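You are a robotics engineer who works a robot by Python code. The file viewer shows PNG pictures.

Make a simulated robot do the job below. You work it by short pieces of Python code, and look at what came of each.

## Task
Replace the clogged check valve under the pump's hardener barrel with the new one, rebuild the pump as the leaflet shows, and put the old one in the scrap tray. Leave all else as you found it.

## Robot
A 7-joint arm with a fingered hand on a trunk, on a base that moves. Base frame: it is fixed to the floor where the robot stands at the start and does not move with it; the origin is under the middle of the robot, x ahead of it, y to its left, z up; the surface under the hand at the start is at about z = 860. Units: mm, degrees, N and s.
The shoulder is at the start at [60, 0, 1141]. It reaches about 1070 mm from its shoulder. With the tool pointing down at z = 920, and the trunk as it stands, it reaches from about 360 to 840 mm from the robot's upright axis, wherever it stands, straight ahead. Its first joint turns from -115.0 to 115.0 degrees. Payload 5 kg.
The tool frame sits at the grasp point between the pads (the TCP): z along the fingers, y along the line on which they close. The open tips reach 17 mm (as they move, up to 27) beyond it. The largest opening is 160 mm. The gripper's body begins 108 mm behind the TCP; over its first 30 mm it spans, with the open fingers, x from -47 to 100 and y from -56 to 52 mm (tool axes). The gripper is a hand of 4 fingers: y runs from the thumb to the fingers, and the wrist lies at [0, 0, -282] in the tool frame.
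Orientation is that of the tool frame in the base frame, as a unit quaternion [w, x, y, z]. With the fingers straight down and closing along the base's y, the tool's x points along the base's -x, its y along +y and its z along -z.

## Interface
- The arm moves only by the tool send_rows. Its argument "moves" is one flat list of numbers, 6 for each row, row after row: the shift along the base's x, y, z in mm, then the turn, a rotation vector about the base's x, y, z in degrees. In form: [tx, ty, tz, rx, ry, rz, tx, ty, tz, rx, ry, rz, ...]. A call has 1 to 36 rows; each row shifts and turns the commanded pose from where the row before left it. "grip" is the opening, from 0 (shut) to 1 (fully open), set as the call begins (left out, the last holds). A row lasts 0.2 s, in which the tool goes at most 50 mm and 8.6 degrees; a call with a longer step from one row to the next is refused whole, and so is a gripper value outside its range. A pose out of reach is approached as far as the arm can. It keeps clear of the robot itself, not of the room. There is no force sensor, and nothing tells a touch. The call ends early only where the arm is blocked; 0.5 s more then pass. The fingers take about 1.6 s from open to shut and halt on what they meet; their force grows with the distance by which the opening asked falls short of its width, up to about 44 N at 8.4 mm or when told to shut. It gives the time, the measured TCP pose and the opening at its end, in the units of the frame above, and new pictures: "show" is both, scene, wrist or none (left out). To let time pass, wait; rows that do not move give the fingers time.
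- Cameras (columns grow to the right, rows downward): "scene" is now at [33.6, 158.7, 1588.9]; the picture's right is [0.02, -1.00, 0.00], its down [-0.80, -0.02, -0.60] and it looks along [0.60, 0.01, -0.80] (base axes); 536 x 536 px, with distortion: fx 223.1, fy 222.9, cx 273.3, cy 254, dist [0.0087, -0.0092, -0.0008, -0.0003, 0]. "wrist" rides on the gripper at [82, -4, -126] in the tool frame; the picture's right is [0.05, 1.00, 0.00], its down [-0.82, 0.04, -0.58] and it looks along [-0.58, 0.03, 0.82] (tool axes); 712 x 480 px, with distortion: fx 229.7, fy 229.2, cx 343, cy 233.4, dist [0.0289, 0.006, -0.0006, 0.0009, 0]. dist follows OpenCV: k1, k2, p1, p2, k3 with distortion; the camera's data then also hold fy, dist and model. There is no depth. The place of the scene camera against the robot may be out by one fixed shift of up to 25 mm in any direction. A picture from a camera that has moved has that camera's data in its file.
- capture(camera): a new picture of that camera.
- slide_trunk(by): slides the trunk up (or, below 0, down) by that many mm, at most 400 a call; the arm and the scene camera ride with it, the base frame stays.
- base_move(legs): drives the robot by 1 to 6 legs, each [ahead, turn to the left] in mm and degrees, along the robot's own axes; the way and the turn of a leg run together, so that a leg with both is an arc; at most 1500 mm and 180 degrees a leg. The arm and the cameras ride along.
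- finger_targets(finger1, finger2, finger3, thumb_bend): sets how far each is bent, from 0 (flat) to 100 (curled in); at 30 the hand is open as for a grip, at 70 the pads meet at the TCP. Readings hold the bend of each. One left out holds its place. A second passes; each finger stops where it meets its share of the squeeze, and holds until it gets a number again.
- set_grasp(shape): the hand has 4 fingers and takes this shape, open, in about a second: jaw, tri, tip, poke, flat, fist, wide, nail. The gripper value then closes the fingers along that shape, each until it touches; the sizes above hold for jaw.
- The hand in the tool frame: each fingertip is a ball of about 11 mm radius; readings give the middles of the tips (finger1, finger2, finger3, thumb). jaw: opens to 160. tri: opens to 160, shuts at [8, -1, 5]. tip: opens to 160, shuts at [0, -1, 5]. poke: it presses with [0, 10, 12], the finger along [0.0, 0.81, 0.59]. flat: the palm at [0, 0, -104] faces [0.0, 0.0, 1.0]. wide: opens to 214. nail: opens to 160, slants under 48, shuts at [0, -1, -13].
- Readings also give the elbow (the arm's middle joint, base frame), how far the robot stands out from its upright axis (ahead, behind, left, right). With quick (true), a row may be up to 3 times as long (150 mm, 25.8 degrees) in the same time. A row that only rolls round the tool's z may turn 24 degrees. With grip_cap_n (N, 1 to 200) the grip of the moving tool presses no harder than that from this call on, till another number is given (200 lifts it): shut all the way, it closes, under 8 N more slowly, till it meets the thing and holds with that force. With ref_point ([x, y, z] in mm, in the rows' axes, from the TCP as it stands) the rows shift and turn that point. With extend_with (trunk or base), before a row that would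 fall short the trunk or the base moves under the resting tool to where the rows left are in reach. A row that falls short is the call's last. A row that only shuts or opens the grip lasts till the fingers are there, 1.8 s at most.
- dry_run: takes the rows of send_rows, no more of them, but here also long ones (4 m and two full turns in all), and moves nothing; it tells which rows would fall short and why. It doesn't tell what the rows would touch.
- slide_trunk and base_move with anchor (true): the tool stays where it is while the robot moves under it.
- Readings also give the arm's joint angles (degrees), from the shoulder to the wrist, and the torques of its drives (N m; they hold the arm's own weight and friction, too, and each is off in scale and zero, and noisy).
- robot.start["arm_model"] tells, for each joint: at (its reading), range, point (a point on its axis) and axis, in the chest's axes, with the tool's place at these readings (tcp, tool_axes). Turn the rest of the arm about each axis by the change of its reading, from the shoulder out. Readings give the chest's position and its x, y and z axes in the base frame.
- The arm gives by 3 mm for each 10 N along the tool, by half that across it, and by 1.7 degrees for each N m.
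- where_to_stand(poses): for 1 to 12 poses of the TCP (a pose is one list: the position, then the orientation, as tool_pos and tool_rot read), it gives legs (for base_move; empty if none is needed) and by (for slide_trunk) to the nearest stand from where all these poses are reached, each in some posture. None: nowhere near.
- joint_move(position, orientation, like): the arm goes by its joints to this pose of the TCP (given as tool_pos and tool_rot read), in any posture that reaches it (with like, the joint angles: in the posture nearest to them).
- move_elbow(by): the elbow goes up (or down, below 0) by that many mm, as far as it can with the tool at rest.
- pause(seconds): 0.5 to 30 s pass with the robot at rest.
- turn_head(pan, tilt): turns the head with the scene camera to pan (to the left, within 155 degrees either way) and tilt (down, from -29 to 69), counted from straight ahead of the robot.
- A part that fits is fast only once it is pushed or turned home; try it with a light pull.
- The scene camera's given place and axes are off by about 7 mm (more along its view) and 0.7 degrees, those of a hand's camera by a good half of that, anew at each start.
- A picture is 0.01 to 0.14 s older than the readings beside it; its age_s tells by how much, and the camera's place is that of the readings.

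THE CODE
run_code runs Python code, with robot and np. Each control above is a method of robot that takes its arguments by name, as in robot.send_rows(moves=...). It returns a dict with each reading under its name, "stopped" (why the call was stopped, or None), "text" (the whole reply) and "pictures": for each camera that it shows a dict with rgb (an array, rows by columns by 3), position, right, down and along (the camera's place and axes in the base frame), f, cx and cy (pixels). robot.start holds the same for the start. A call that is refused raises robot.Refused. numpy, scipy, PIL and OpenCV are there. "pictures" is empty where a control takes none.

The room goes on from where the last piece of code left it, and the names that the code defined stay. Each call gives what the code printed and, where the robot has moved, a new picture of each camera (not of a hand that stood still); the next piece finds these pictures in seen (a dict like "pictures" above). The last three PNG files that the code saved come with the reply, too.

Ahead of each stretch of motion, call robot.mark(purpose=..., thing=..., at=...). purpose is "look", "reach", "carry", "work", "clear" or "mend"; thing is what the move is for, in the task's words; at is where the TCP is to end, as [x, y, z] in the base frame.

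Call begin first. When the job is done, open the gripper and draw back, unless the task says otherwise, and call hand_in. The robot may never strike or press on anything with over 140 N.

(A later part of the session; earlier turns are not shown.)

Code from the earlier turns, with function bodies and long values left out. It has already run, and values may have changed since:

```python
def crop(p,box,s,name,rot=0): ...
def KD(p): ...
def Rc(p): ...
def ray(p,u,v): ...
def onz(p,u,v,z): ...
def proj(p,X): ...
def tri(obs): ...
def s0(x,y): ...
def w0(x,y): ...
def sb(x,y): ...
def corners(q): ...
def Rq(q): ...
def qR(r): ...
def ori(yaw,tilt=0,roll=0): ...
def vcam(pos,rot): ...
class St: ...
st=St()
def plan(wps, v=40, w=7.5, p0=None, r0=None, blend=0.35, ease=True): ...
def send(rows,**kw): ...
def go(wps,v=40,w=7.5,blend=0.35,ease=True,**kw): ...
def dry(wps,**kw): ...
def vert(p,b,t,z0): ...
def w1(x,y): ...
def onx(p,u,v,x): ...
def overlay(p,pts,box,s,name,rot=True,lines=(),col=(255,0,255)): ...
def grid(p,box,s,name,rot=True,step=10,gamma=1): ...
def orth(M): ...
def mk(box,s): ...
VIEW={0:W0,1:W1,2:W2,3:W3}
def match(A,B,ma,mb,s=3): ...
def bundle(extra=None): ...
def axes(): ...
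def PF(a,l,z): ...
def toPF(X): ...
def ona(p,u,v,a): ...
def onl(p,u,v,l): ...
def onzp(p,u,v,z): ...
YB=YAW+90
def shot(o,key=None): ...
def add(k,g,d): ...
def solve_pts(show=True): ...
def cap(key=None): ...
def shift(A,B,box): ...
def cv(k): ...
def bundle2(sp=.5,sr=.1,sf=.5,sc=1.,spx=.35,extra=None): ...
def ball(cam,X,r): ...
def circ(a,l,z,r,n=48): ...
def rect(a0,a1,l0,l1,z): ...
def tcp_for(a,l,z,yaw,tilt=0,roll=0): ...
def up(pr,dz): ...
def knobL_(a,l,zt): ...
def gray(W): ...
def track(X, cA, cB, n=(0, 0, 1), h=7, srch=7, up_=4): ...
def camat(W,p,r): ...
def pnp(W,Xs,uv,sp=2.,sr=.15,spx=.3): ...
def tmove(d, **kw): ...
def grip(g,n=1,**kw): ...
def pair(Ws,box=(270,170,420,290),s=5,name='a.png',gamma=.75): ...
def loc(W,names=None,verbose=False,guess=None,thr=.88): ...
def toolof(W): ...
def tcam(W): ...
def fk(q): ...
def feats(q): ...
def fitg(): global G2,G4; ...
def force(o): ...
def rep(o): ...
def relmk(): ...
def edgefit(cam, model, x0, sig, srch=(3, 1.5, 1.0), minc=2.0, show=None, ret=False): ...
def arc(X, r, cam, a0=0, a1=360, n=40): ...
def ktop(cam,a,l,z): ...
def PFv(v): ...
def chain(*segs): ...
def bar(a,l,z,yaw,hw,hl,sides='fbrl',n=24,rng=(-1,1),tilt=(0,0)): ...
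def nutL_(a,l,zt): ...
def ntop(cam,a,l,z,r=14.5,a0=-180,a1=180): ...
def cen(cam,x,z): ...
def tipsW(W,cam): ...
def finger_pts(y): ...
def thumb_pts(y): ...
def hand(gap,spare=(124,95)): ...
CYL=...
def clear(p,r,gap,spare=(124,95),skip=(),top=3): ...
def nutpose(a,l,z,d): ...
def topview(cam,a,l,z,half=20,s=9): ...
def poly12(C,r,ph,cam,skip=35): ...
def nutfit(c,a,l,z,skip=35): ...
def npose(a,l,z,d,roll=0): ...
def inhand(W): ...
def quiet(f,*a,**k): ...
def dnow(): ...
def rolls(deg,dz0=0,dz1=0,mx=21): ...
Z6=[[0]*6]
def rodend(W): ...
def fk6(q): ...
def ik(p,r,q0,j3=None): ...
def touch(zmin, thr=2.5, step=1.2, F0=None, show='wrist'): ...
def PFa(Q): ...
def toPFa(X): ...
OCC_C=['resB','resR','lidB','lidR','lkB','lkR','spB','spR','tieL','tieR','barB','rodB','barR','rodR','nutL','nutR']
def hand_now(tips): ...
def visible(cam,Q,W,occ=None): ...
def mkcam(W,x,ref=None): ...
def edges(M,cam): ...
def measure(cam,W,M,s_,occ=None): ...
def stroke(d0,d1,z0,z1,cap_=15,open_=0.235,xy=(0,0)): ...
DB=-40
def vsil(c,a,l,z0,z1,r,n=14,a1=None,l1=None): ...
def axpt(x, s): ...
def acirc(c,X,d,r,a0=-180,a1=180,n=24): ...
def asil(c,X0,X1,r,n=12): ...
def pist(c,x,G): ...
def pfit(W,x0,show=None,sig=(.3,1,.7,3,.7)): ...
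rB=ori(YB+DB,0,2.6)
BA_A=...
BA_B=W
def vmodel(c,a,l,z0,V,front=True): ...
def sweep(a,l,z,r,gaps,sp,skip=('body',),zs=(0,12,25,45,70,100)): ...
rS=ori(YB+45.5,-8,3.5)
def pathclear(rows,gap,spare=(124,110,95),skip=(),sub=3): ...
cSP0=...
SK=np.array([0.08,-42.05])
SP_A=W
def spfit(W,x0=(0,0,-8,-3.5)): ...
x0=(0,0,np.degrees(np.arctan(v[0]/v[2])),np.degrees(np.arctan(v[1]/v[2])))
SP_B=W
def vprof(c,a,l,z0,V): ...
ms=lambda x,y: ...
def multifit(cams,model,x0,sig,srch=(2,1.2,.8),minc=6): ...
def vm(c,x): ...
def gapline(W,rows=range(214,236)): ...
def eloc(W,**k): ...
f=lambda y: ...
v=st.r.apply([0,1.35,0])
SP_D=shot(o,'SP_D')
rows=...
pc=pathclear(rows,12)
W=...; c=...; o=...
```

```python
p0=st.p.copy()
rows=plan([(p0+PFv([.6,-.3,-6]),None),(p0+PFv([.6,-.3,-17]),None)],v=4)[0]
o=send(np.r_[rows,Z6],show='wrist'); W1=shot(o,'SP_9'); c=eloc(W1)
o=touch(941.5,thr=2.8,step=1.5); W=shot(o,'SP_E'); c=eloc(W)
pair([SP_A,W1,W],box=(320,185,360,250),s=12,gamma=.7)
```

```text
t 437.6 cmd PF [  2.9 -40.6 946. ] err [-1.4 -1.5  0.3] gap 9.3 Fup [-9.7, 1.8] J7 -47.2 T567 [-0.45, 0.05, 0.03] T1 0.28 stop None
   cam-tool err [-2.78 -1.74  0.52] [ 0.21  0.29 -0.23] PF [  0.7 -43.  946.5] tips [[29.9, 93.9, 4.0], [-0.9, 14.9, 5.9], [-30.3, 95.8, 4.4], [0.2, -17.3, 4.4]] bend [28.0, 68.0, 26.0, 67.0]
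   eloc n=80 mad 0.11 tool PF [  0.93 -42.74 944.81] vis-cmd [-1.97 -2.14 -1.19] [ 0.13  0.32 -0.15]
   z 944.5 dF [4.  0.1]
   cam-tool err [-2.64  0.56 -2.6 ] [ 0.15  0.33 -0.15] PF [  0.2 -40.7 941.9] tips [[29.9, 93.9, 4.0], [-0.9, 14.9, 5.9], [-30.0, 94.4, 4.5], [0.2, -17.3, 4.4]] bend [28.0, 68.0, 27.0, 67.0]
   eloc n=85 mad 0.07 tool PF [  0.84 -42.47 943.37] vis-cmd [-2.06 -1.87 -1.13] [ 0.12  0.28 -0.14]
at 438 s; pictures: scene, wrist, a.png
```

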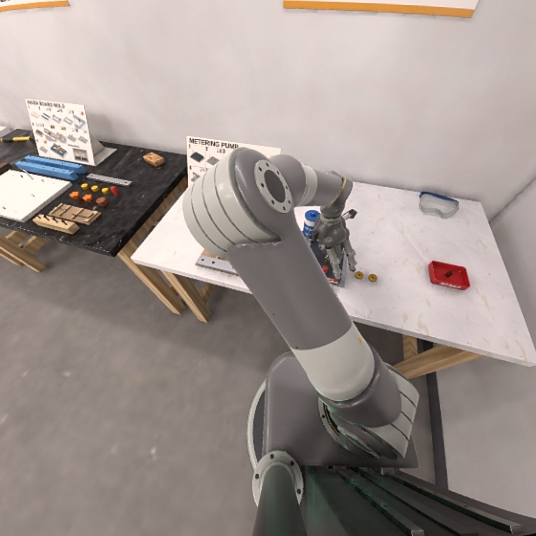

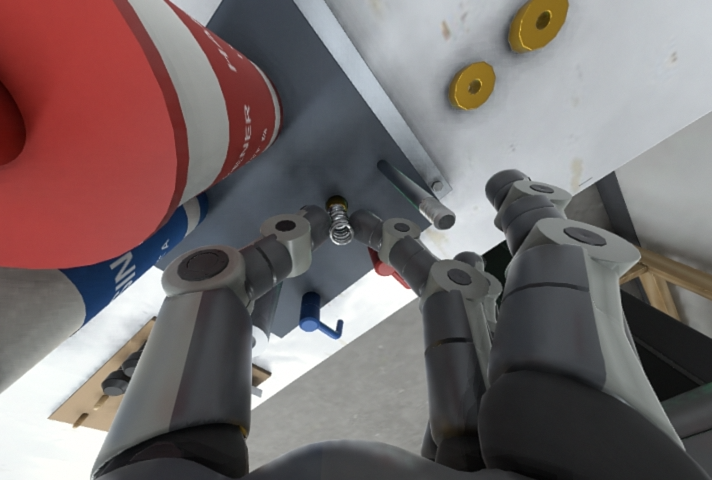

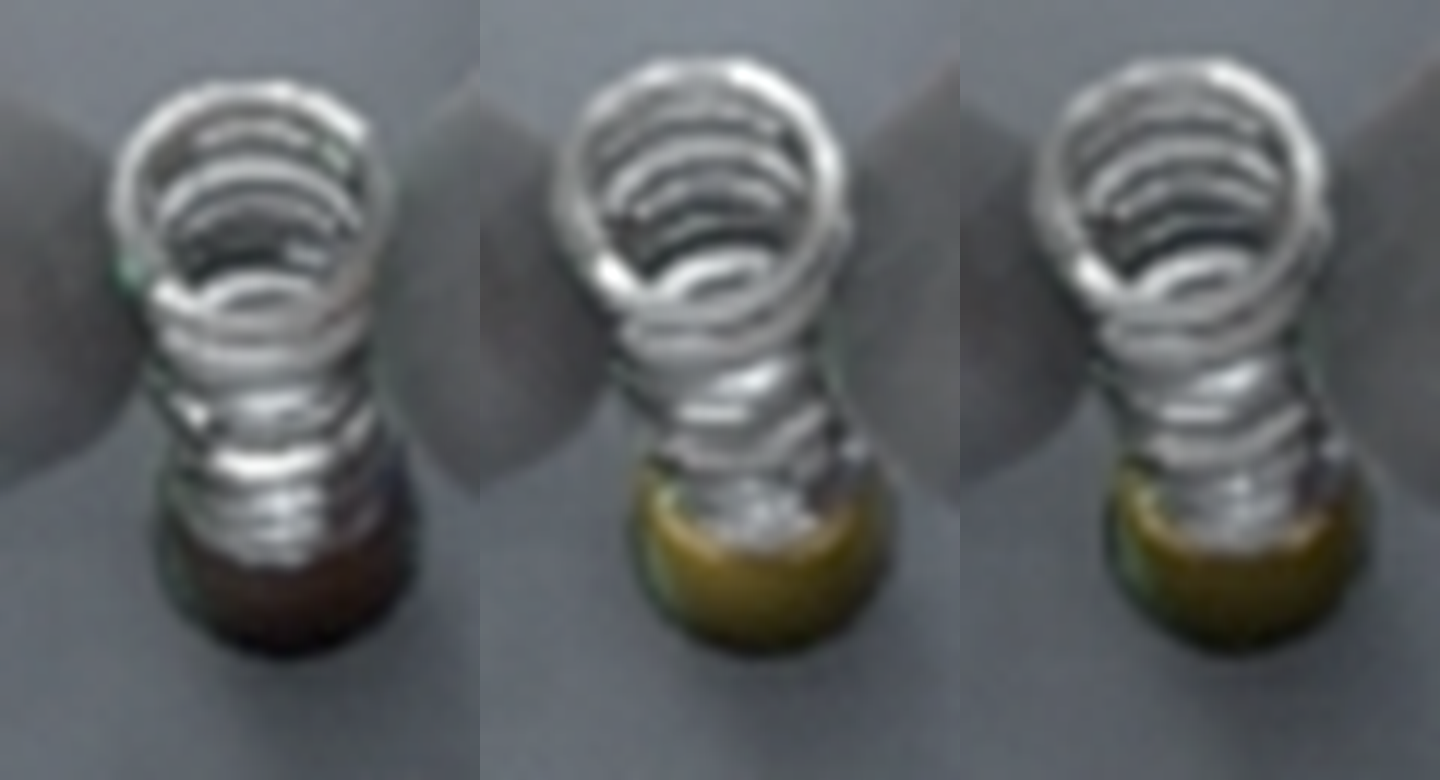

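```python
o=send([[0,0,-1.1,0,0,0]]*2+Z6,show='wrist'); W1=shot(o,'SP_F'); c=eloc(W1)
robot.mark(purpose='clear',thing='spring',at=[float(x) for x in st.p+[0,0,45]])
o=send(np.r_[Z6,Z6,Z6,plan([(PF(2.2,-40.6,985.5),None)],v=12)[0],Z6],grip=0.19,show='wrist'); W=shot(o,'SP_G'); c=eloc(W); cSPG=c
f=lambda y:[arc(PF(y[0],y[1],950),7.15,c,80,280,30)]
xt=edgefit(c,f,[0.05,-41.9],[2,2],srch=(1.5,1.0,.8))
xt=edgefit(cSP0,lambda y:[arc(PF(y[0],y[1],950),7.15,cSP0,80,280,30)],[0.05,-41.9],[2,2],srch=(1.5,1.0,.8))
pair([VIEW['SP_0'],W],box=(315,175,355,228),s=18,gamma=.7)
```

```text
t 438.9 cmd PF [  2.9 -40.6 942.3] err [-1.9 -0.6  0.2] gap 9.3 Fup [-6.0, 2.8] J7 -47.4 T567 [-0.39, 0.2, -0.05] T1 0.45 stop None
   cam-tool err [-2.09 -0.42 -1.91] [ 0.19  0.28 -0.19] PF [  1.  -41.5 940.4] tips [[29.9, 93.9, 4.0], [-0.9, 14.9, 5.9], [-30.0, 94.4, 4.5], [0.2, -17.3, 4.4]] bend [28.0, 68.0, 27.0, 67.0]
   eloc n=86 mad 0.09 tool PF [  0.87 -42.12 941.58] vis-cmd [-2.03 -1.52 -0.72] [ 0.14  0.28 -0.14]
t 441.7 cmd PF [  2.2 -40.6 985.5] err [-2.  -1.1  0.8] gap 31.3 Fup [-4.9, 0.1] J7 -43.0 T567 [-0.51, -0.04, 0.05] T1 0.8 stop None
   cam-tool err [-2.41 -0.1   0.3 ] [ 0.23  0.12 -0.21] PF [ -0.1 -41.3 985.8] tips [[29.8, 122.5, -13.2], [-0.1, 26.1, 5.7], [-30.6, 123.5, -13.4], [-0.5, -28.5, 3.1]] bend [2.0, 62.0, 2.0, 63.0]
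   eloc n=133 mad 0.13 tool PF [ -0.37 -42.75 983.97] vis-cmd [-2.57 -2.15 -1.53] [ 0.2   0.19 -0.14]
   edgefit [  0.32 -41.82] n 28 / 30 mad 0.10
   edgefit [ -0.13 -42.14] n 30 / 30 mad 0.10
at 442 s; pictures: scene, wrist, a.png
```

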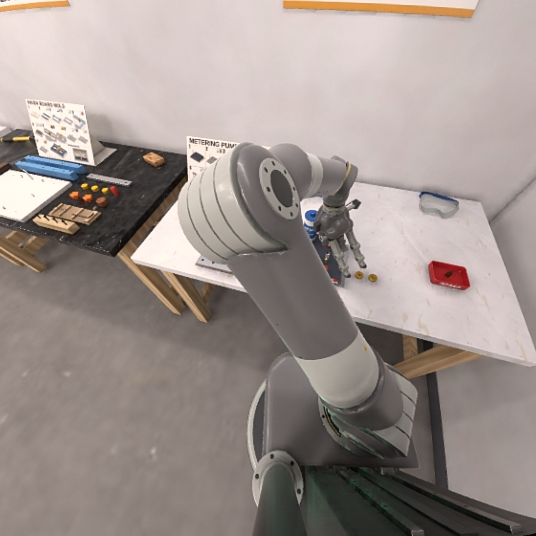

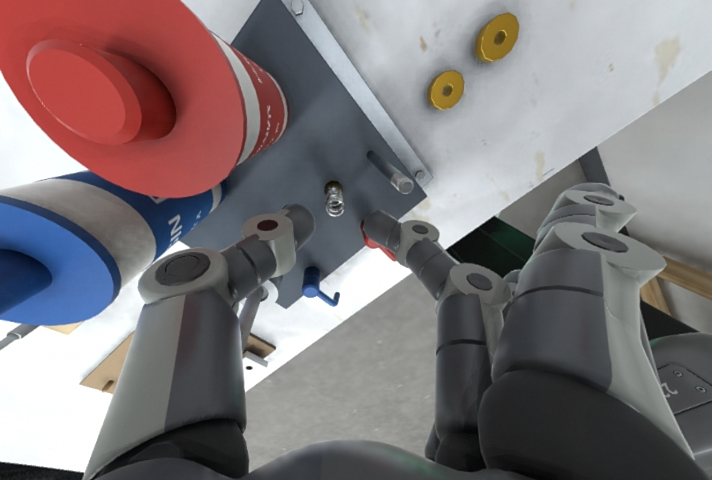

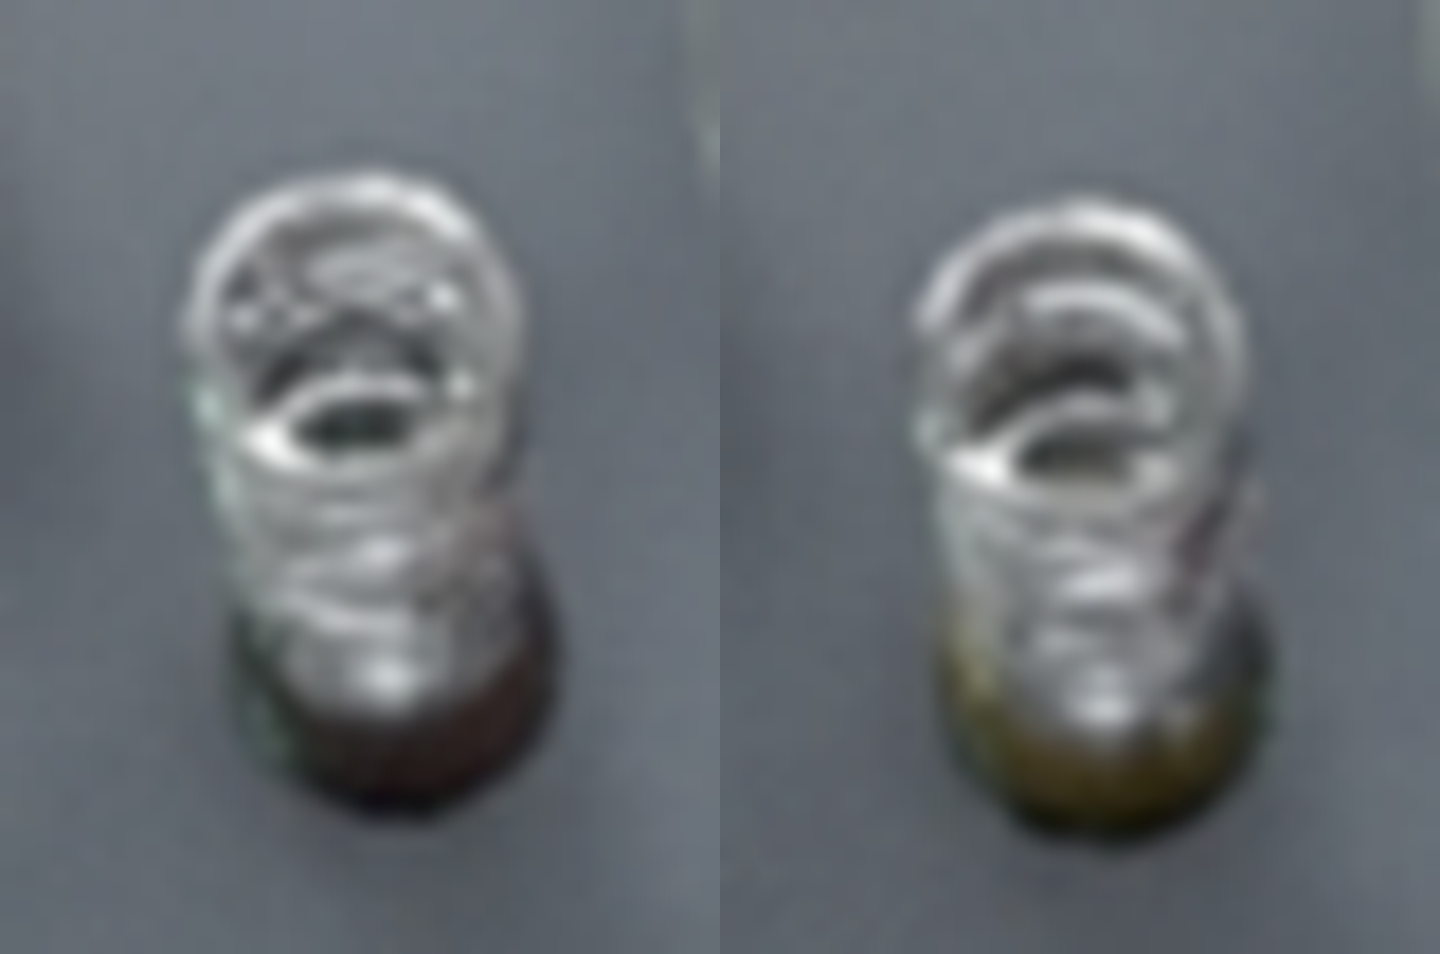

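```python
CYL['valve']=(0.05,-42.1,8,902,950)
robot.mark(purpose='reach',thing='hardener barrel',at=[float(x) for x in PF(-54,234,932)])
rows=chain(([(PF(1.5,-41,1040),None),(PF(0,-42,1092),None),(PF(-35,90,1098),ori(YB+5,-3,3)),(PF(-54,220,1030),rB),(PF(-54,234,995),None),(PF(-54,234,968),None)],dict(v=36,w=8)))
pc=pathclear(rows,48); print(pc,len(rows))
if pc[0][0]>7:
    o=send(np.r_[rows,Z6,Z6],grip=0.3,show='wrist'); W=shot(o,'BA_5'); c=eloc(W); cBA5=c
    xb=edgefit(c,lambda x:[arc(PF(x[0],x[1],x[2]),16,c,-180,180,48),arc(PF(x[0],x[1],x[2]),8.9,c,-180,180,30)],[-55.5,233.5,944.6],[2,2,.3],srch=(3.5,2,1.2,.8))
    print('barrel - tool',(xb-toPF(c['tp'])).round(2))
    overlay(c,[],(300,150,380,250),10,'a.png',lines=[circ(xb[0],xb[1],xb[2],16),circ(xb[0],xb[1],868.1,16)])
```

```text
[(11.5, 'lidB', 'th_1', 0), (17.0, 'tieR', 'f2_0', 0), (18.7, 'barrel', 'th_0', 16), (28.0, 'rodB', 'th_0', 6)] 17
t 445.6 cmd PF [-54. 234. 968.] err [-2.6 -0.4  0.4] gap 47.6 Fup [-5.8, 2.4] J7 66.6 T567 [0.16, 0.07, -0.04] T1 -0.03 stop None
   cam-tool err [-3.08 -1.29 -0.28] [ 0.05 -0.06  0.1 ] PF [-56.7 232.  967.7] tips [[29.8, 122.5, -13.2], [-0.4, 34.8, 5.8], [-30.1, 121.9, -13.0], [1.0, -37.1, 4.0]] bend [2.0, 58.0, 2.0, 58.0]
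   eloc n=114 mad 0.06 tool PF [-56.74 231.9  967.23] vis-cmd [-2.74 -2.1  -0.77] [-0.02  0.05  0.07]
   edgefit [-56.79 233.13 944.32] n 77 / 78 mad 0.10
barrel - tool [ -0.05   1.22 -22.91]
at 446 s; pictures: scene, wrist, a.png
```

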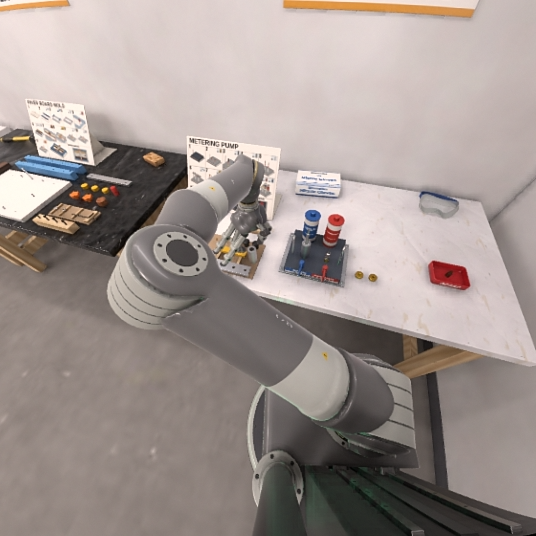

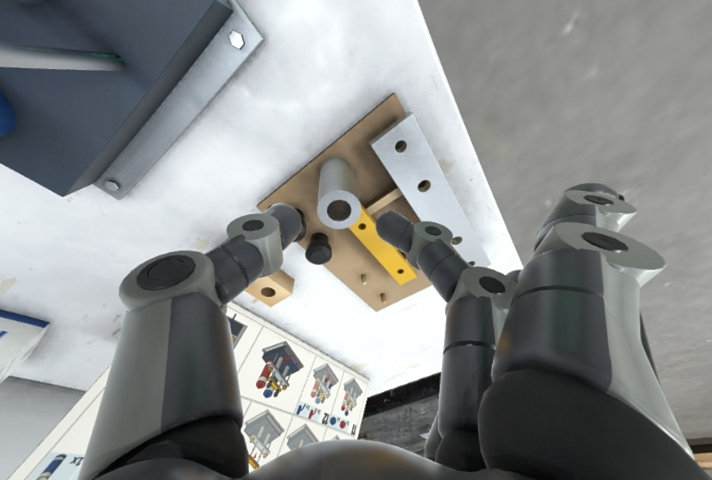

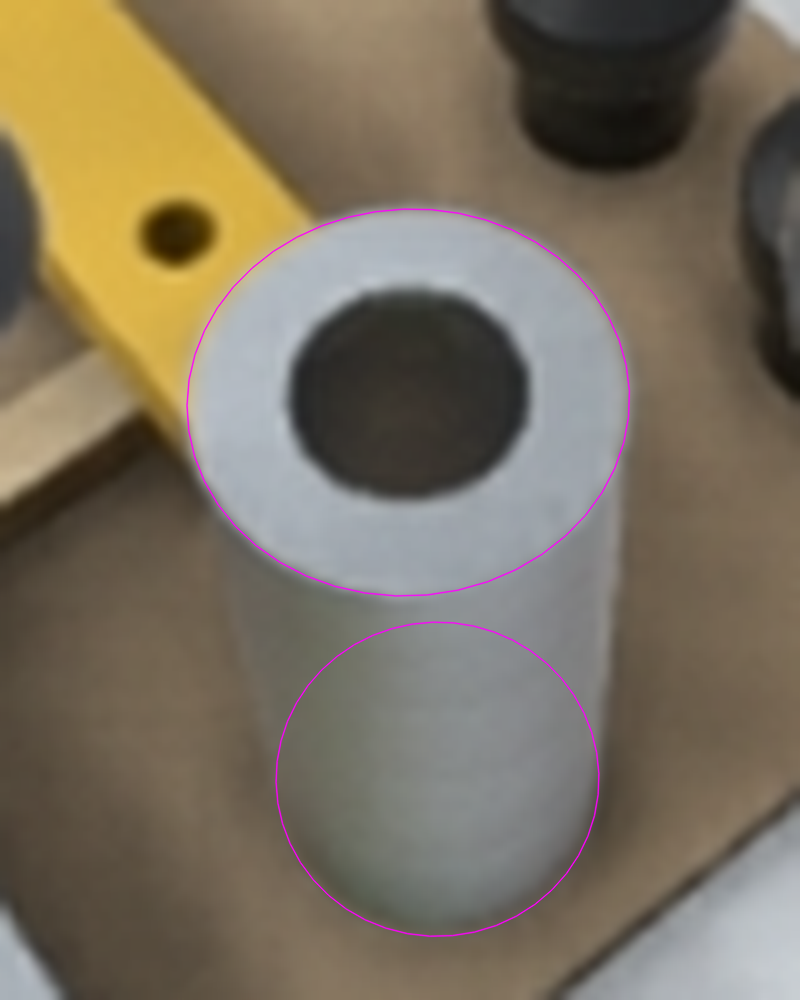

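```python
print(st.last['joint angles'],st.last['elbow'])
p0=st.p.copy()
rows=plan([(p0+PFv([0,1.2,-10]),None),(p0+PFv([0,1.2,-35.5]),None)],v=8)[0]
o=send(np.r_[rows,Z6],show='wrist'); W=shot(o,'BA_6'); c=eloc(W)
def barfit(W,x0=(0,0,0,-2.6,-12.7)):
    tc=tcam(W)
    f=lambda y:[acirc(tc,axpt(y,y[4])[0],axpt(y,0)[1],16,-180,180,48),acirc(tc,axpt(y,y[4])[0],axpt(y,0)[1],8.85,-180,180,30),acirc(tc,axpt(y,y[4]+76)[0],axpt(y,0)[1],15.8,-70,70,24)]+asil(tc,axpt(y,y[4]+40)[0],axpt(y,y[4]+72)[0],16,8)
    y=edgefit(tc,f,x0,[1.5,1.5,1.5,1.5,1.5],srch=(3,2,1.2,.8)); return y,f(y),tc
yA,_,_=barfit(BA_A); yB,_,_=barfit(BA_B); y3,_,_=barfit(VIEW['BA_3']); y,L,tc=barfit(W)
d=y[:2]-np.array([0.1,0.0])
if np.hypot(*d)<1.5:
    rows=np.array(Z6*3,float); v=st.r.apply([d[0],d[1],0]); v[2]=0; rows[0,:3]=v
    o=send(rows,grip=0,grip_cap_n=20); o=send(Z6*2,show='wrist'); W=shot(o,'BA_D'); BA_D=W; yD,L,tc=barfit(W)
overlay(tc,[],(295,155,385,270),8,'a.png',lines=L)
```

```text
[-76.9, 53.0, -73.0, 101.1, -99.1, -85.1, 66.6] [168.9, 298.4, 1362.5]
t 447.1 cmd PF [-54.  235.2 932.5] err [-2.9 -1.9 -0.6] gap 47.6 Fup [-5.3, 4.3] J7 63.7 T567 [0.16, 0.0, -0.04] T1 0.04 stop None
   cam-tool err [-3.51 -0.59  0.15] [-0.07 -0.    0.11] PF [-57.2 233.7 932.6] tips [[29.8, 122.5, -13.2], [-0.4, 34.8, 5.8], [-30.1, 121.9, -13.0], [1.0, -37.1, 4.0]] bend [2.0, 58.0, 2.0, 58.0]
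   eloc n=90 mad 0.11 tool PF [-52.57 235.26 930.67] vis-cmd [ 1.43  0.06 -1.83] [-1.4   0.24  0.19]
   edgefit [ -0.45   0.05   0.51  -2.94 -12.58] n 109 / 118 mad 0.10
   edgefit [ -0.5   -0.01   0.51  -3.03 -12.76] n 107 / 118 mad 0.10
   edgefit [ -0.6    0.02   0.5   -3.07 -12.37] n 108 / 118 mad 0.10
   edgefit [  0.04  -0.28  -0.15  -2.51 -11.69] n 106 / 118 mad 0.09
t 449.2 cmd PF [-53.7 235.1 932.5] err [-1.7 -1.2 -0.5] gap 27.1 Fup [-5.9, 1.8] J7 63.6 T567 [0.09, -0.09, 0.0] T1 0.22 stop None
t 449.9 cmd PF [-53.7 235.1 932.5] err [-1.6 -1.2 -0.5] gap 27.1 Fup [-5.1, 1.6] J7 63.6 T567 [0.12, -0.06, -0.01] T1 0.27 stop None
   cam-tool err [-2.09 -1.48 -1.33] [-0.   -0.06  0.1 ] PF [-55.4 233.1 931.2] tips [[29.7, 97.3, 3.6], [0.2, 23.5, 5.7], [-29.7, 96.6, 3.5], [-0.2, -23.4, 3.5]] bend [25.0, 64.0, 26.0, 64.0]
   edgefit [  0.18   1.19   0.17  -3.44 -13.47] n 107 / 118 mad 0.10
at 450 s; pictures: scene, wrist, a.png
```

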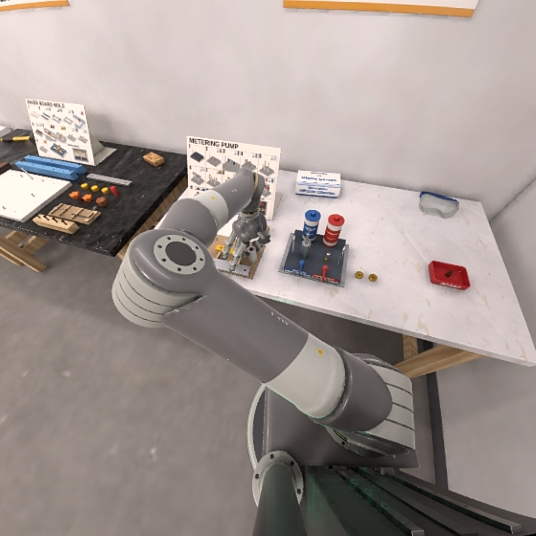

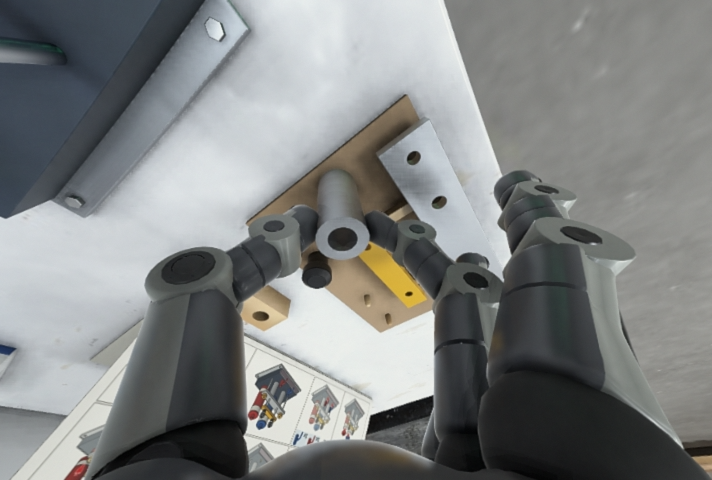

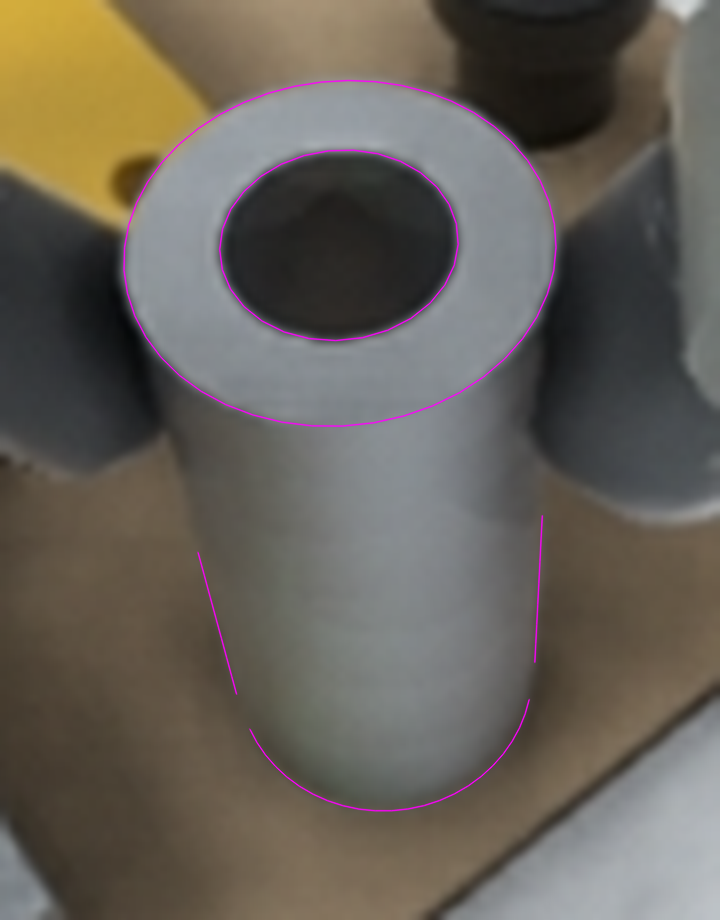

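```python
CYL.pop('barrel')
rB2=ori(YB+DB,0,3.45)
robot.mark(purpose='carry',thing='hardener barrel',at=[float(x) for x in PF(3,-41,966)])
p0=st.p.copy()
rows=chain(([(p0+[0,0,12],None)],dict(v=6,ease=False)),([(PF(-54,228,990),rB2),(PF(-66,90,1062),None),(PF(-50,-25,1078),None),(PF(3,-41,1074),None),(PF(3,-41,1050),None),(PF(3,-41,1025),None)],dict(v=26)))
pc=pathclear(rows,28); print(pc,len(rows))
if pc[0][0]>7:
    o=send(np.r_[rows,Z6,Z6],show='wrist'); W=shot(o,'BA_7'); c=eloc(W); cBA7=c
    y,L,tc=barfit(W,yD)
    print('barrel foot',toPF(c['tp']+c['tr'].apply(axpt(y,y[4]+76.3)[0])).round(2),'top',toPF(c['tp']+c['tr'].apply(axpt(y,y[4])[0])).round(2))
    overlay(c,[],(305,135,375,215),12,'a.png',lines=[circ(SK[0],SK[1],902,8.7)]+[c['tp']+c['tr'].apply(l) for l in L])
```

```text
[(22.4, 'lidR', 'th_0', 19), (24.8, 'rodB', 'th_0', 11), (36.7, 'kR', 'th_0', 0), (46.9, 'tieL', 'th_0', 7)] 20
t 454.4 cmd PF [   3.  -41. 1025.] err [-3.9 -1.  -1.5] gap 27.1 Fup [-10.6, 1.4] J7 36.6 T567 [-0.13, -0.07, -0.06] T1 0.15 stop None
   cam-tool err [-4.33 -0.67 -1.49] [ 0.11 -0.04  0.19] PF [  -1.   -42.7 1023.5] tips [[30.5, 95.1, 3.7], [0.2, 23.5, 5.7], [-30.9, 95.6, 5.1], [-0.2, -23.4, 3.5]] bend [27.0, 64.0, 27.0, 64.0]
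   eloc n=170 mad 0.07 tool PF [   0.55  -42.75 1023.96] vis-cmd [-2.45 -1.75 -1.04] [ 0.11 -0.06  0.18]
   edgefit [  0.09   1.12  -0.06  -3.53 -13.59] n 105 / 118 mad 0.10
barrel foot [ -0.22 -41.97 961.32] top [  -0.39  -42.13 1037.62]
at 454 s; pictures: scene, wrist, a.png
```

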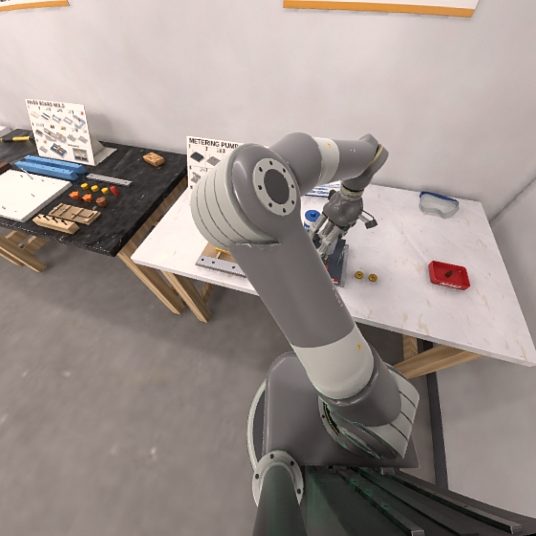

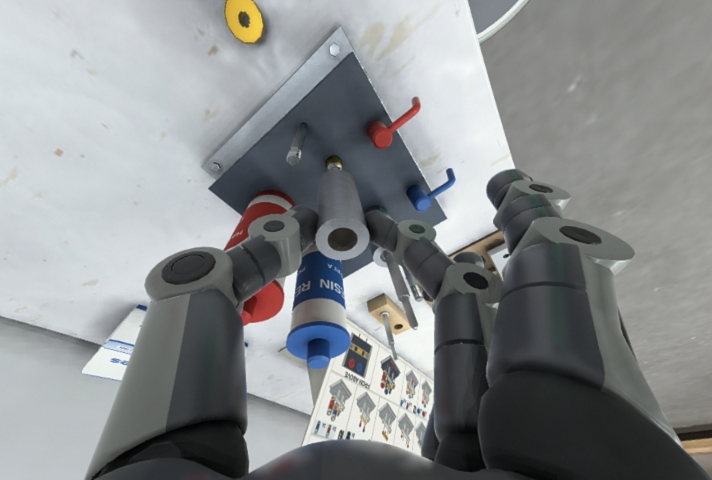

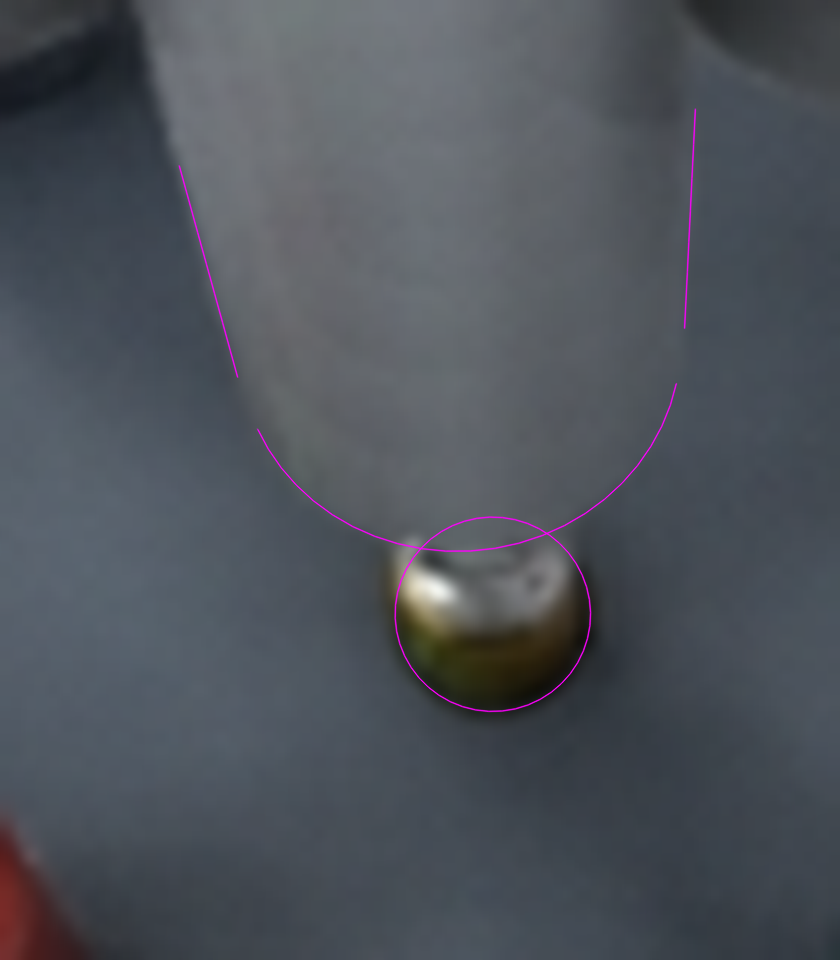

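```python
p0=st.p.copy()
o=send(np.r_[plan([(p0+PFv([.45,.1,-7]),None),(p0+PFv([.45,.1,-17]),None)],v=3.5)[0],Z6],show='wrist'); W1=shot(o,'BA_8'); c=eloc(W1); y,L,tc=barfit(W1,y)
foot=toPF(c['tp']+c['tr'].apply(axpt(y,y[4]+76.3)[0])); print('foot',foot.round(2))
if foot[2]<945.5 and np.hypot(*(foot[:2]-SK))<1.5:
    p0=st.p.copy(); dxy=(SK-foot[:2])*.7
    o=send(np.r_[plan([(p0+PFv([*dxy,-26]),None)],v=6)[0],Z6],show='wrist'); W=shot(o,'BA_9'); c=eloc(W); y,L,tc=barfit(W,y)
    foot=toPF(c['tp']+c['tr'].apply(axpt(y,y[4]+76.3)[0])); print('foot',foot.round(2))
pair([W1,W],box=(305,140,375,270),s=8)
```

```text
t 456.0 cmd PF [   3.4  -40.9 1008. ] err [-1.6 -1.4 -0.7] gap 27.1 Fup [-6.4, 0.1] J7 34.8 T567 [0.0, -0.22, 0.04] T1 0.57 stop None
   cam-tool err [-1.59 -0.46 -0.19] [ 0.04 -0.1   0.13] PF [   2.   -41.7 1007.8] tips [[30.5, 95.1, 3.7], [0.2, 23.5, 5.7], [-30.9, 95.6, 5.1], [-0.2, -23.4, 3.5]] bend [27.0, 64.0, 27.0, 64.0]
   eloc n=166 mad 0.06 tool PF [   0.86  -42.52 1006.42] vis-cmd [-2.59 -1.62 -1.58] [ 0.04 -0.06  0.16]
   edgefit [  0.11   1.15   0.2   -3.45 -13.52] n 107 / 118 mad 0.10
foot [ -0.18 -41.97 943.71]
t 457.5 cmd PF [  3.6 -41.  982. ] err [-3.2 -1.6 -0.9] gap 27.1 Fup [-7.9, 1.4] J7 32.0 T567 [0.01, -0.17, 0.0] T1 0.31 stop None
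   cam-tool err [-2.25  0.05 -0.8 ] [ 0.16 -0.08  0.17] PF [  1.4 -41.5 981.2] tips [[30.5, 95.1, 3.7], [0.2, 23.5, 5.7], [-30.9, 95.6, 5.1], [-0.2, -23.4, 3.5]] bend [27.0, 64.0, 27.0, 64.0]
   eloc n=156 mad 0.08 tool PF [  1.13 -42.88 980.79] vis-cmd [-2.5  -1.93 -1.21] [ 0.06 -0.02  0.22]
   edgefit [  0.02   1.18   0.16  -3.3  -13.49] n 114 / 118 mad 0.10
foot [ -0.02 -42.1  918.04]
at 458 s; pictures: scene, wrist, a.png
```

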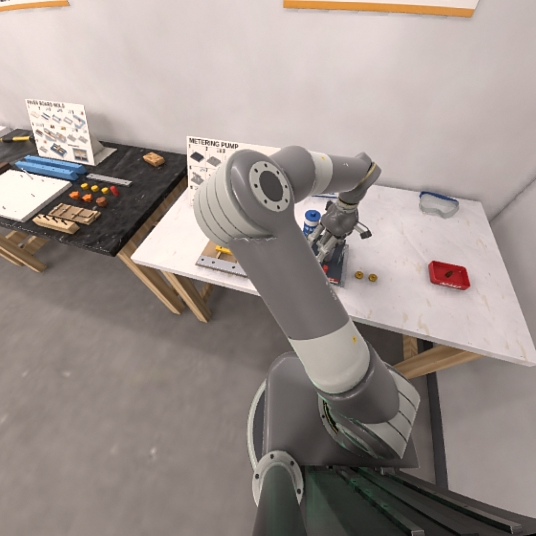

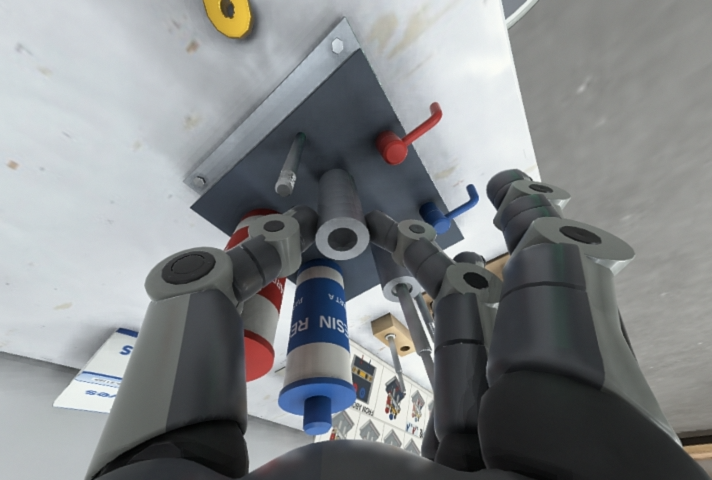

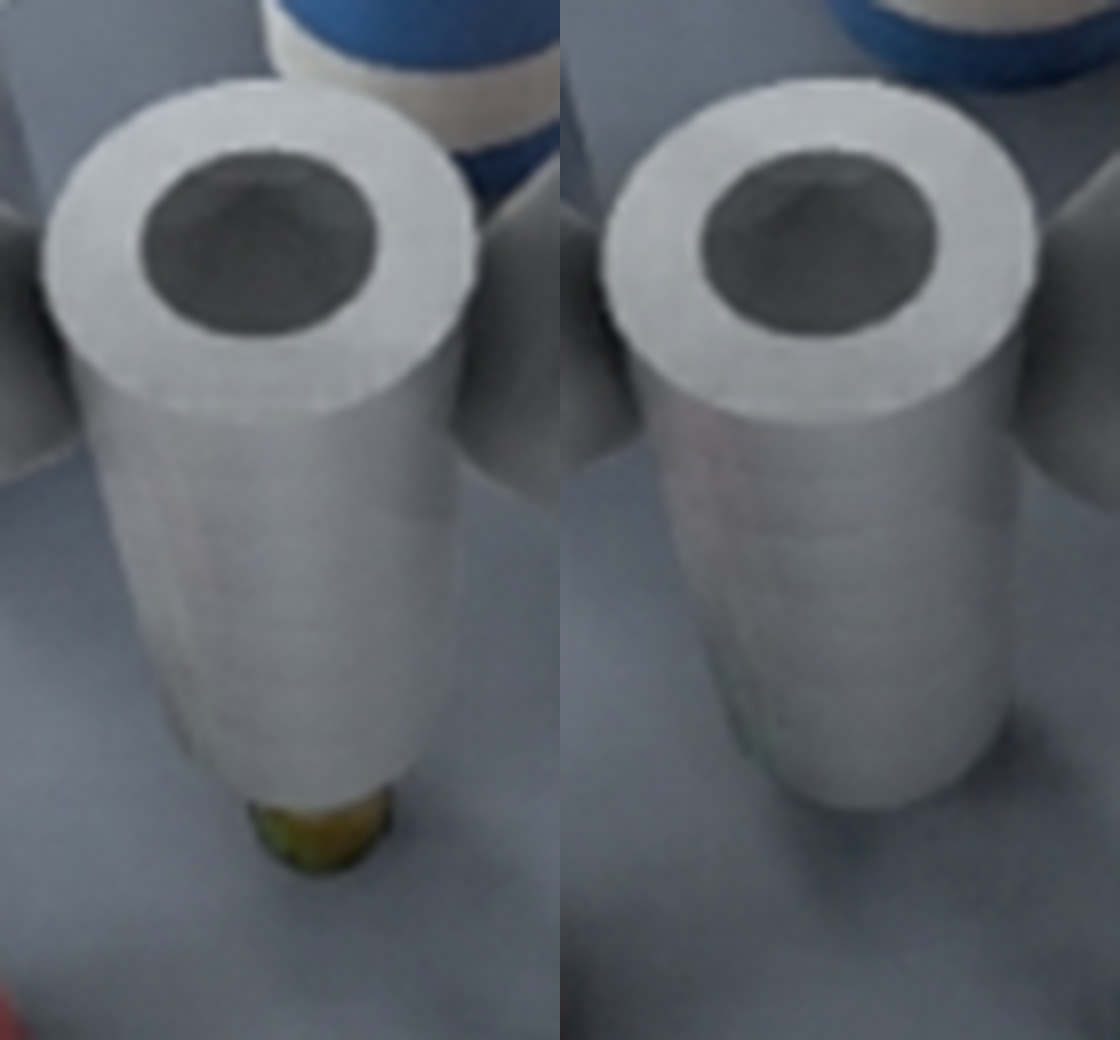

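```python
robot.mark(purpose='work',thing='hardener barrel',at=[float(x) for x in PF(3.6,-41,965)])
def barstate(o,key=None):
    global yb_
    W=shot(o,key); c=eloc(W); yb_,L,tc=barfit(W,yb_)
    foot=toPF(c['tp']+c['tr'].apply(axpt(yb_,yb_[4]+76.3)[0])); top=toPF(c['tp']+c['tr'].apply(axpt(yb_,yb_[4])[0])); print('foot',foot.round(2),'top',top.round(2)); return W,foot
yb_=y
o=send([[0,0,-2.3,0,0,0]]*3+Z6,show='wrist'); W1,foot=barstate(o)
if foot[2]<912.3:
    o=send([[0,0,-3,0,0,0]]*2+[[0,0,-2.2,0,0,0],[0,0,-1.2,0,0,0],[0,0,-1.0,0,0,0]]+Z6,show='wrist'); W,foot=barstate(o,'BA_E')
pair([BA_A,W],box=(305,140,375,270),s=8)
```

```text
t 458.5 cmd PF [  3.6 -41.  975.1] err [-1.8 -1.5 -0.9] gap 27.1 Fup [-7.4, 2.8] J7 31.3 T567 [-0.09, -0.1, 0.0] T1 0.01 stop None
   cam-tool err [-2.2   0.58 -1.11] [ 0.18 -0.05  0.06] PF [  1.4 -41.  974. ] tips [[30.5, 95.1, 3.7], [0.2, 23.5, 5.7], [-30.9, 95.6, 5.1], [-0.2, -23.4, 3.5]] bend [27.0, 64.0, 27.0, 64.0]
   eloc n=151 mad 0.07 tool PF [  2.01 -43.04 973.56] vis-cmd [-1.62 -2.09 -1.54] [ 0.11 -0.05  0.15]
   edgefit [ -0.04   1.19   0.38  -3.24 -13.41] n 114 / 118 mad 0.10
foot [  0.69 -42.3  910.75] top [  1.21 -42.25 987.04]
t 460.0 cmd PF [  3.6 -41.  964.7] err [-2.2 -1.2  0.5] gap 27.2 Fup [-4.5, 5.8] J7 29.9 T567 [-0.22, -0.07, 0.04] T1 0.47 stop None
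   cam-tool err [-3.08 -1.54  0.16] [-0.02 -0.11  0.18] PF [  1.  -43.2 964.9] tips [[30.5, 95.1, 3.7], [0.2, 23.5, 5.7], [-30.9, 95.6, 5.1], [-0.2, -23.4, 3.5]] bend [27.0, 64.0, 27.0, 64.0]
   eloc n=122 mad 0.13 tool PF [  1.68 -42.25 964.34] vis-cmd [-1.94 -1.29 -0.36] [ 0.03 -0.05  0.24]
   edgefit [  0.18   1.19   0.31  -3.38 -13.74] n 108 / 118 mad 0.10
foot [  0.43 -41.79 901.85] top [  0.71 -41.59 978.15]
at 460 s; pictures: scene, wrist, a.png
```

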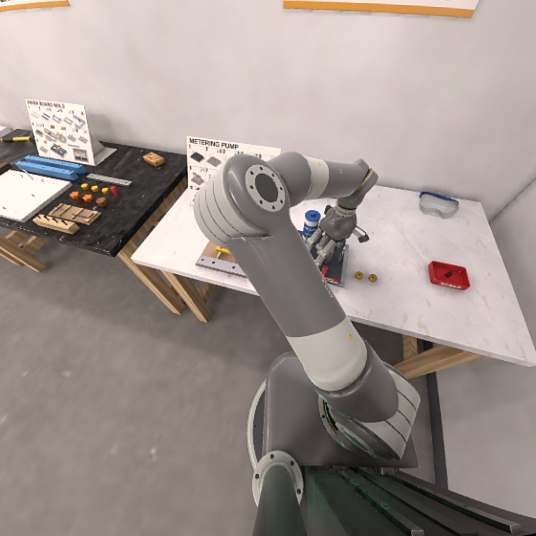

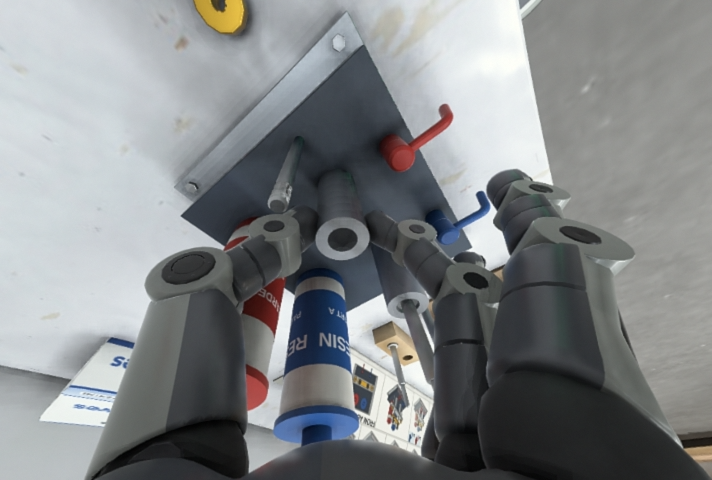

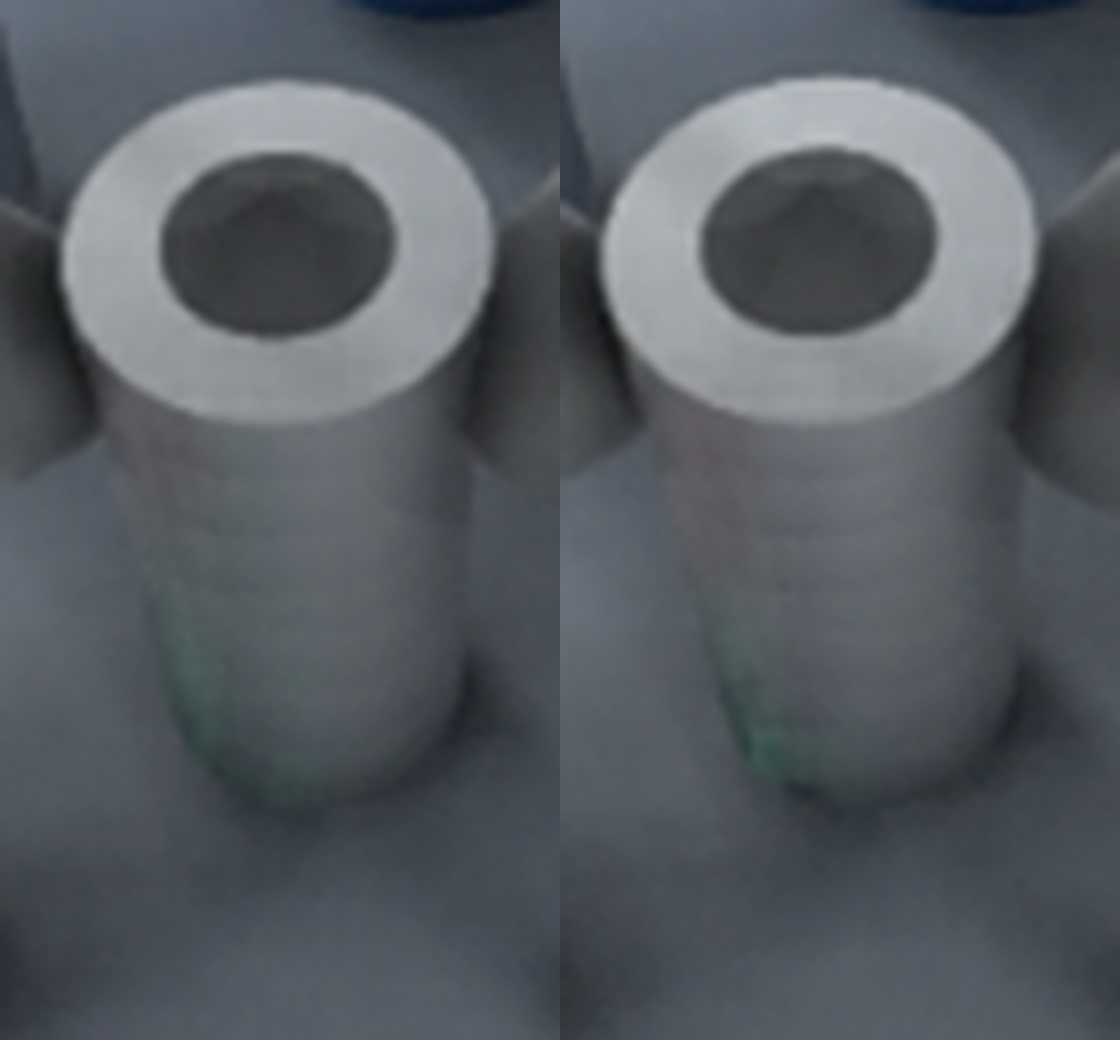

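```python
robot.mark(purpose='clear',thing='hardener barrel',at=[float(x) for x in st.p+[0,0,45]])
o=send(np.r_[Z6,Z6,plan([(st.p+[0,0,42],None)],v=13)[0],Z6],grip=0.3,show='wrist'); W=shot(o,'BA_F'); c=eloc(W); cBAF=c
xb=edgefit(c,lambda x:[arc(PF(x[0],x[1],978.5),x[2],c,-180,180,48)],[0.2,-42.05,16],[2,2,1],srch=(2.5,1.2,.8)); BR=xb[:2].copy()
CYL['barR']=(BR[0],BR[1],16,902,978.5); OCC_C.append('barR'); CYL.pop('valve')
rP2=ori(YB+DB,0,5)
robot.mark(purpose='reach',thing='hardener piston',at=[float(x) for x in PF(106,244.5,931)])
rows=chain(([(PF(3,-41,1050),None),(PF(5,-35,1095),None),(PF(60,140,1095),rP2),(PF(104,238,1035),None),(PF(106,244.5,1010),None),(PF(106,244.5,990),None)],dict(v=36,w=8)))
pc=pathclear(rows,40); print(pc,len(rows))
if pc[0][0]>7:
    o=send(np.r_[rows,Z6,Z6],grip=0.17,show='wrist'); W=shot(o,'PI_7'); c=eloc(W); cPI7=c
    f=lambda y:[arc(PF(y[0],y[1],889.5),8.3,c,-120,120,30),arc(PF(y[2],y[3],945.2),4.9,c,-90,90,14)]+vsil(c,y[2],y[3],949,964,2.9,10)
    y=edgefit(c,f,[103.6,243.4,103.6,243.4],[1,1,2,2],srch=(2,1.2,.8)); print('rod - tool',(y[2:]-toPF(c['tp'])[:2]).round(2))
    overlay(c,[],(310,160,370,235),14,'a.png',lines=f(y))
```

```text
t 462.5 cmd PF [   3.6  -41.  1006.7] err [-1.9 -1.2  0.4] gap 48.1 Fup [-4.2, 1.0] J7 34.5 T567 [-0.09, -0.25, 0.04] T1 0.79 stop None
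   cam-tool err [-1.81 -0.28 -0.69] [ 0.11 -0.22  0.16] PF [   2.   -41.7 1006. ] tips [[30.4, 125.8, -14.5], [0.3, 33.8, 6.3], [-29.8, 124.0, -14.8], [0.3, -36.5, 3.3]] bend [1.0, 58.0, 2.0, 58.0]
   eloc n=172 mad 0.07 tool PF [   1.63  -42.67 1005.04] vis-cmd [-2.   -1.72 -1.66] [ 0.07 -0.17  0.16]
   edgefit [  0.33 -41.99  16.  ] n 48 / 48 mad 0.10
[(15.9, 'lidR', 'th_1', 0), (21.3, 'pist', 'th_0', 13), (29.2, 'rodB', 'f2_0', 4), (38.0, 'lkB', 'th_0', 6)] 14
t 465.9 cmd PF [106.  244.5 990. ] err [-2.7  0.5 -1.4] gap 26.8 Fup [-1.9, 3.2] J7 77.6 T567 [0.15, 0.03, -0.06] T1 -0.1 stop None
   cam-tool err [-1.64  0.22 -0.96] [ 0.04 -0.07 -0.02] PF [104.4 244.3 989. ] tips [[30.4, 125.8, -14.5], [-0.4, 24.1, 5.7], [-30.2, 124.7, -15.1], [-0.2, -25.8, 3.5]] bend [2.0, 63.0, 1.0, 63.0]
   eloc n=97 mad 0.13 tool PF [104.24 244.85 988.08] vis-cmd [-1.76  0.35 -1.92] [ 0.04 -0.11  0.05]
   edgefit [104.04 244.21 104.32 244.74] n 64 / 64 mad 0.11
rod - tool [ 0.08 -0.11]
at 466 s; pictures: scene, wrist, a.png
```

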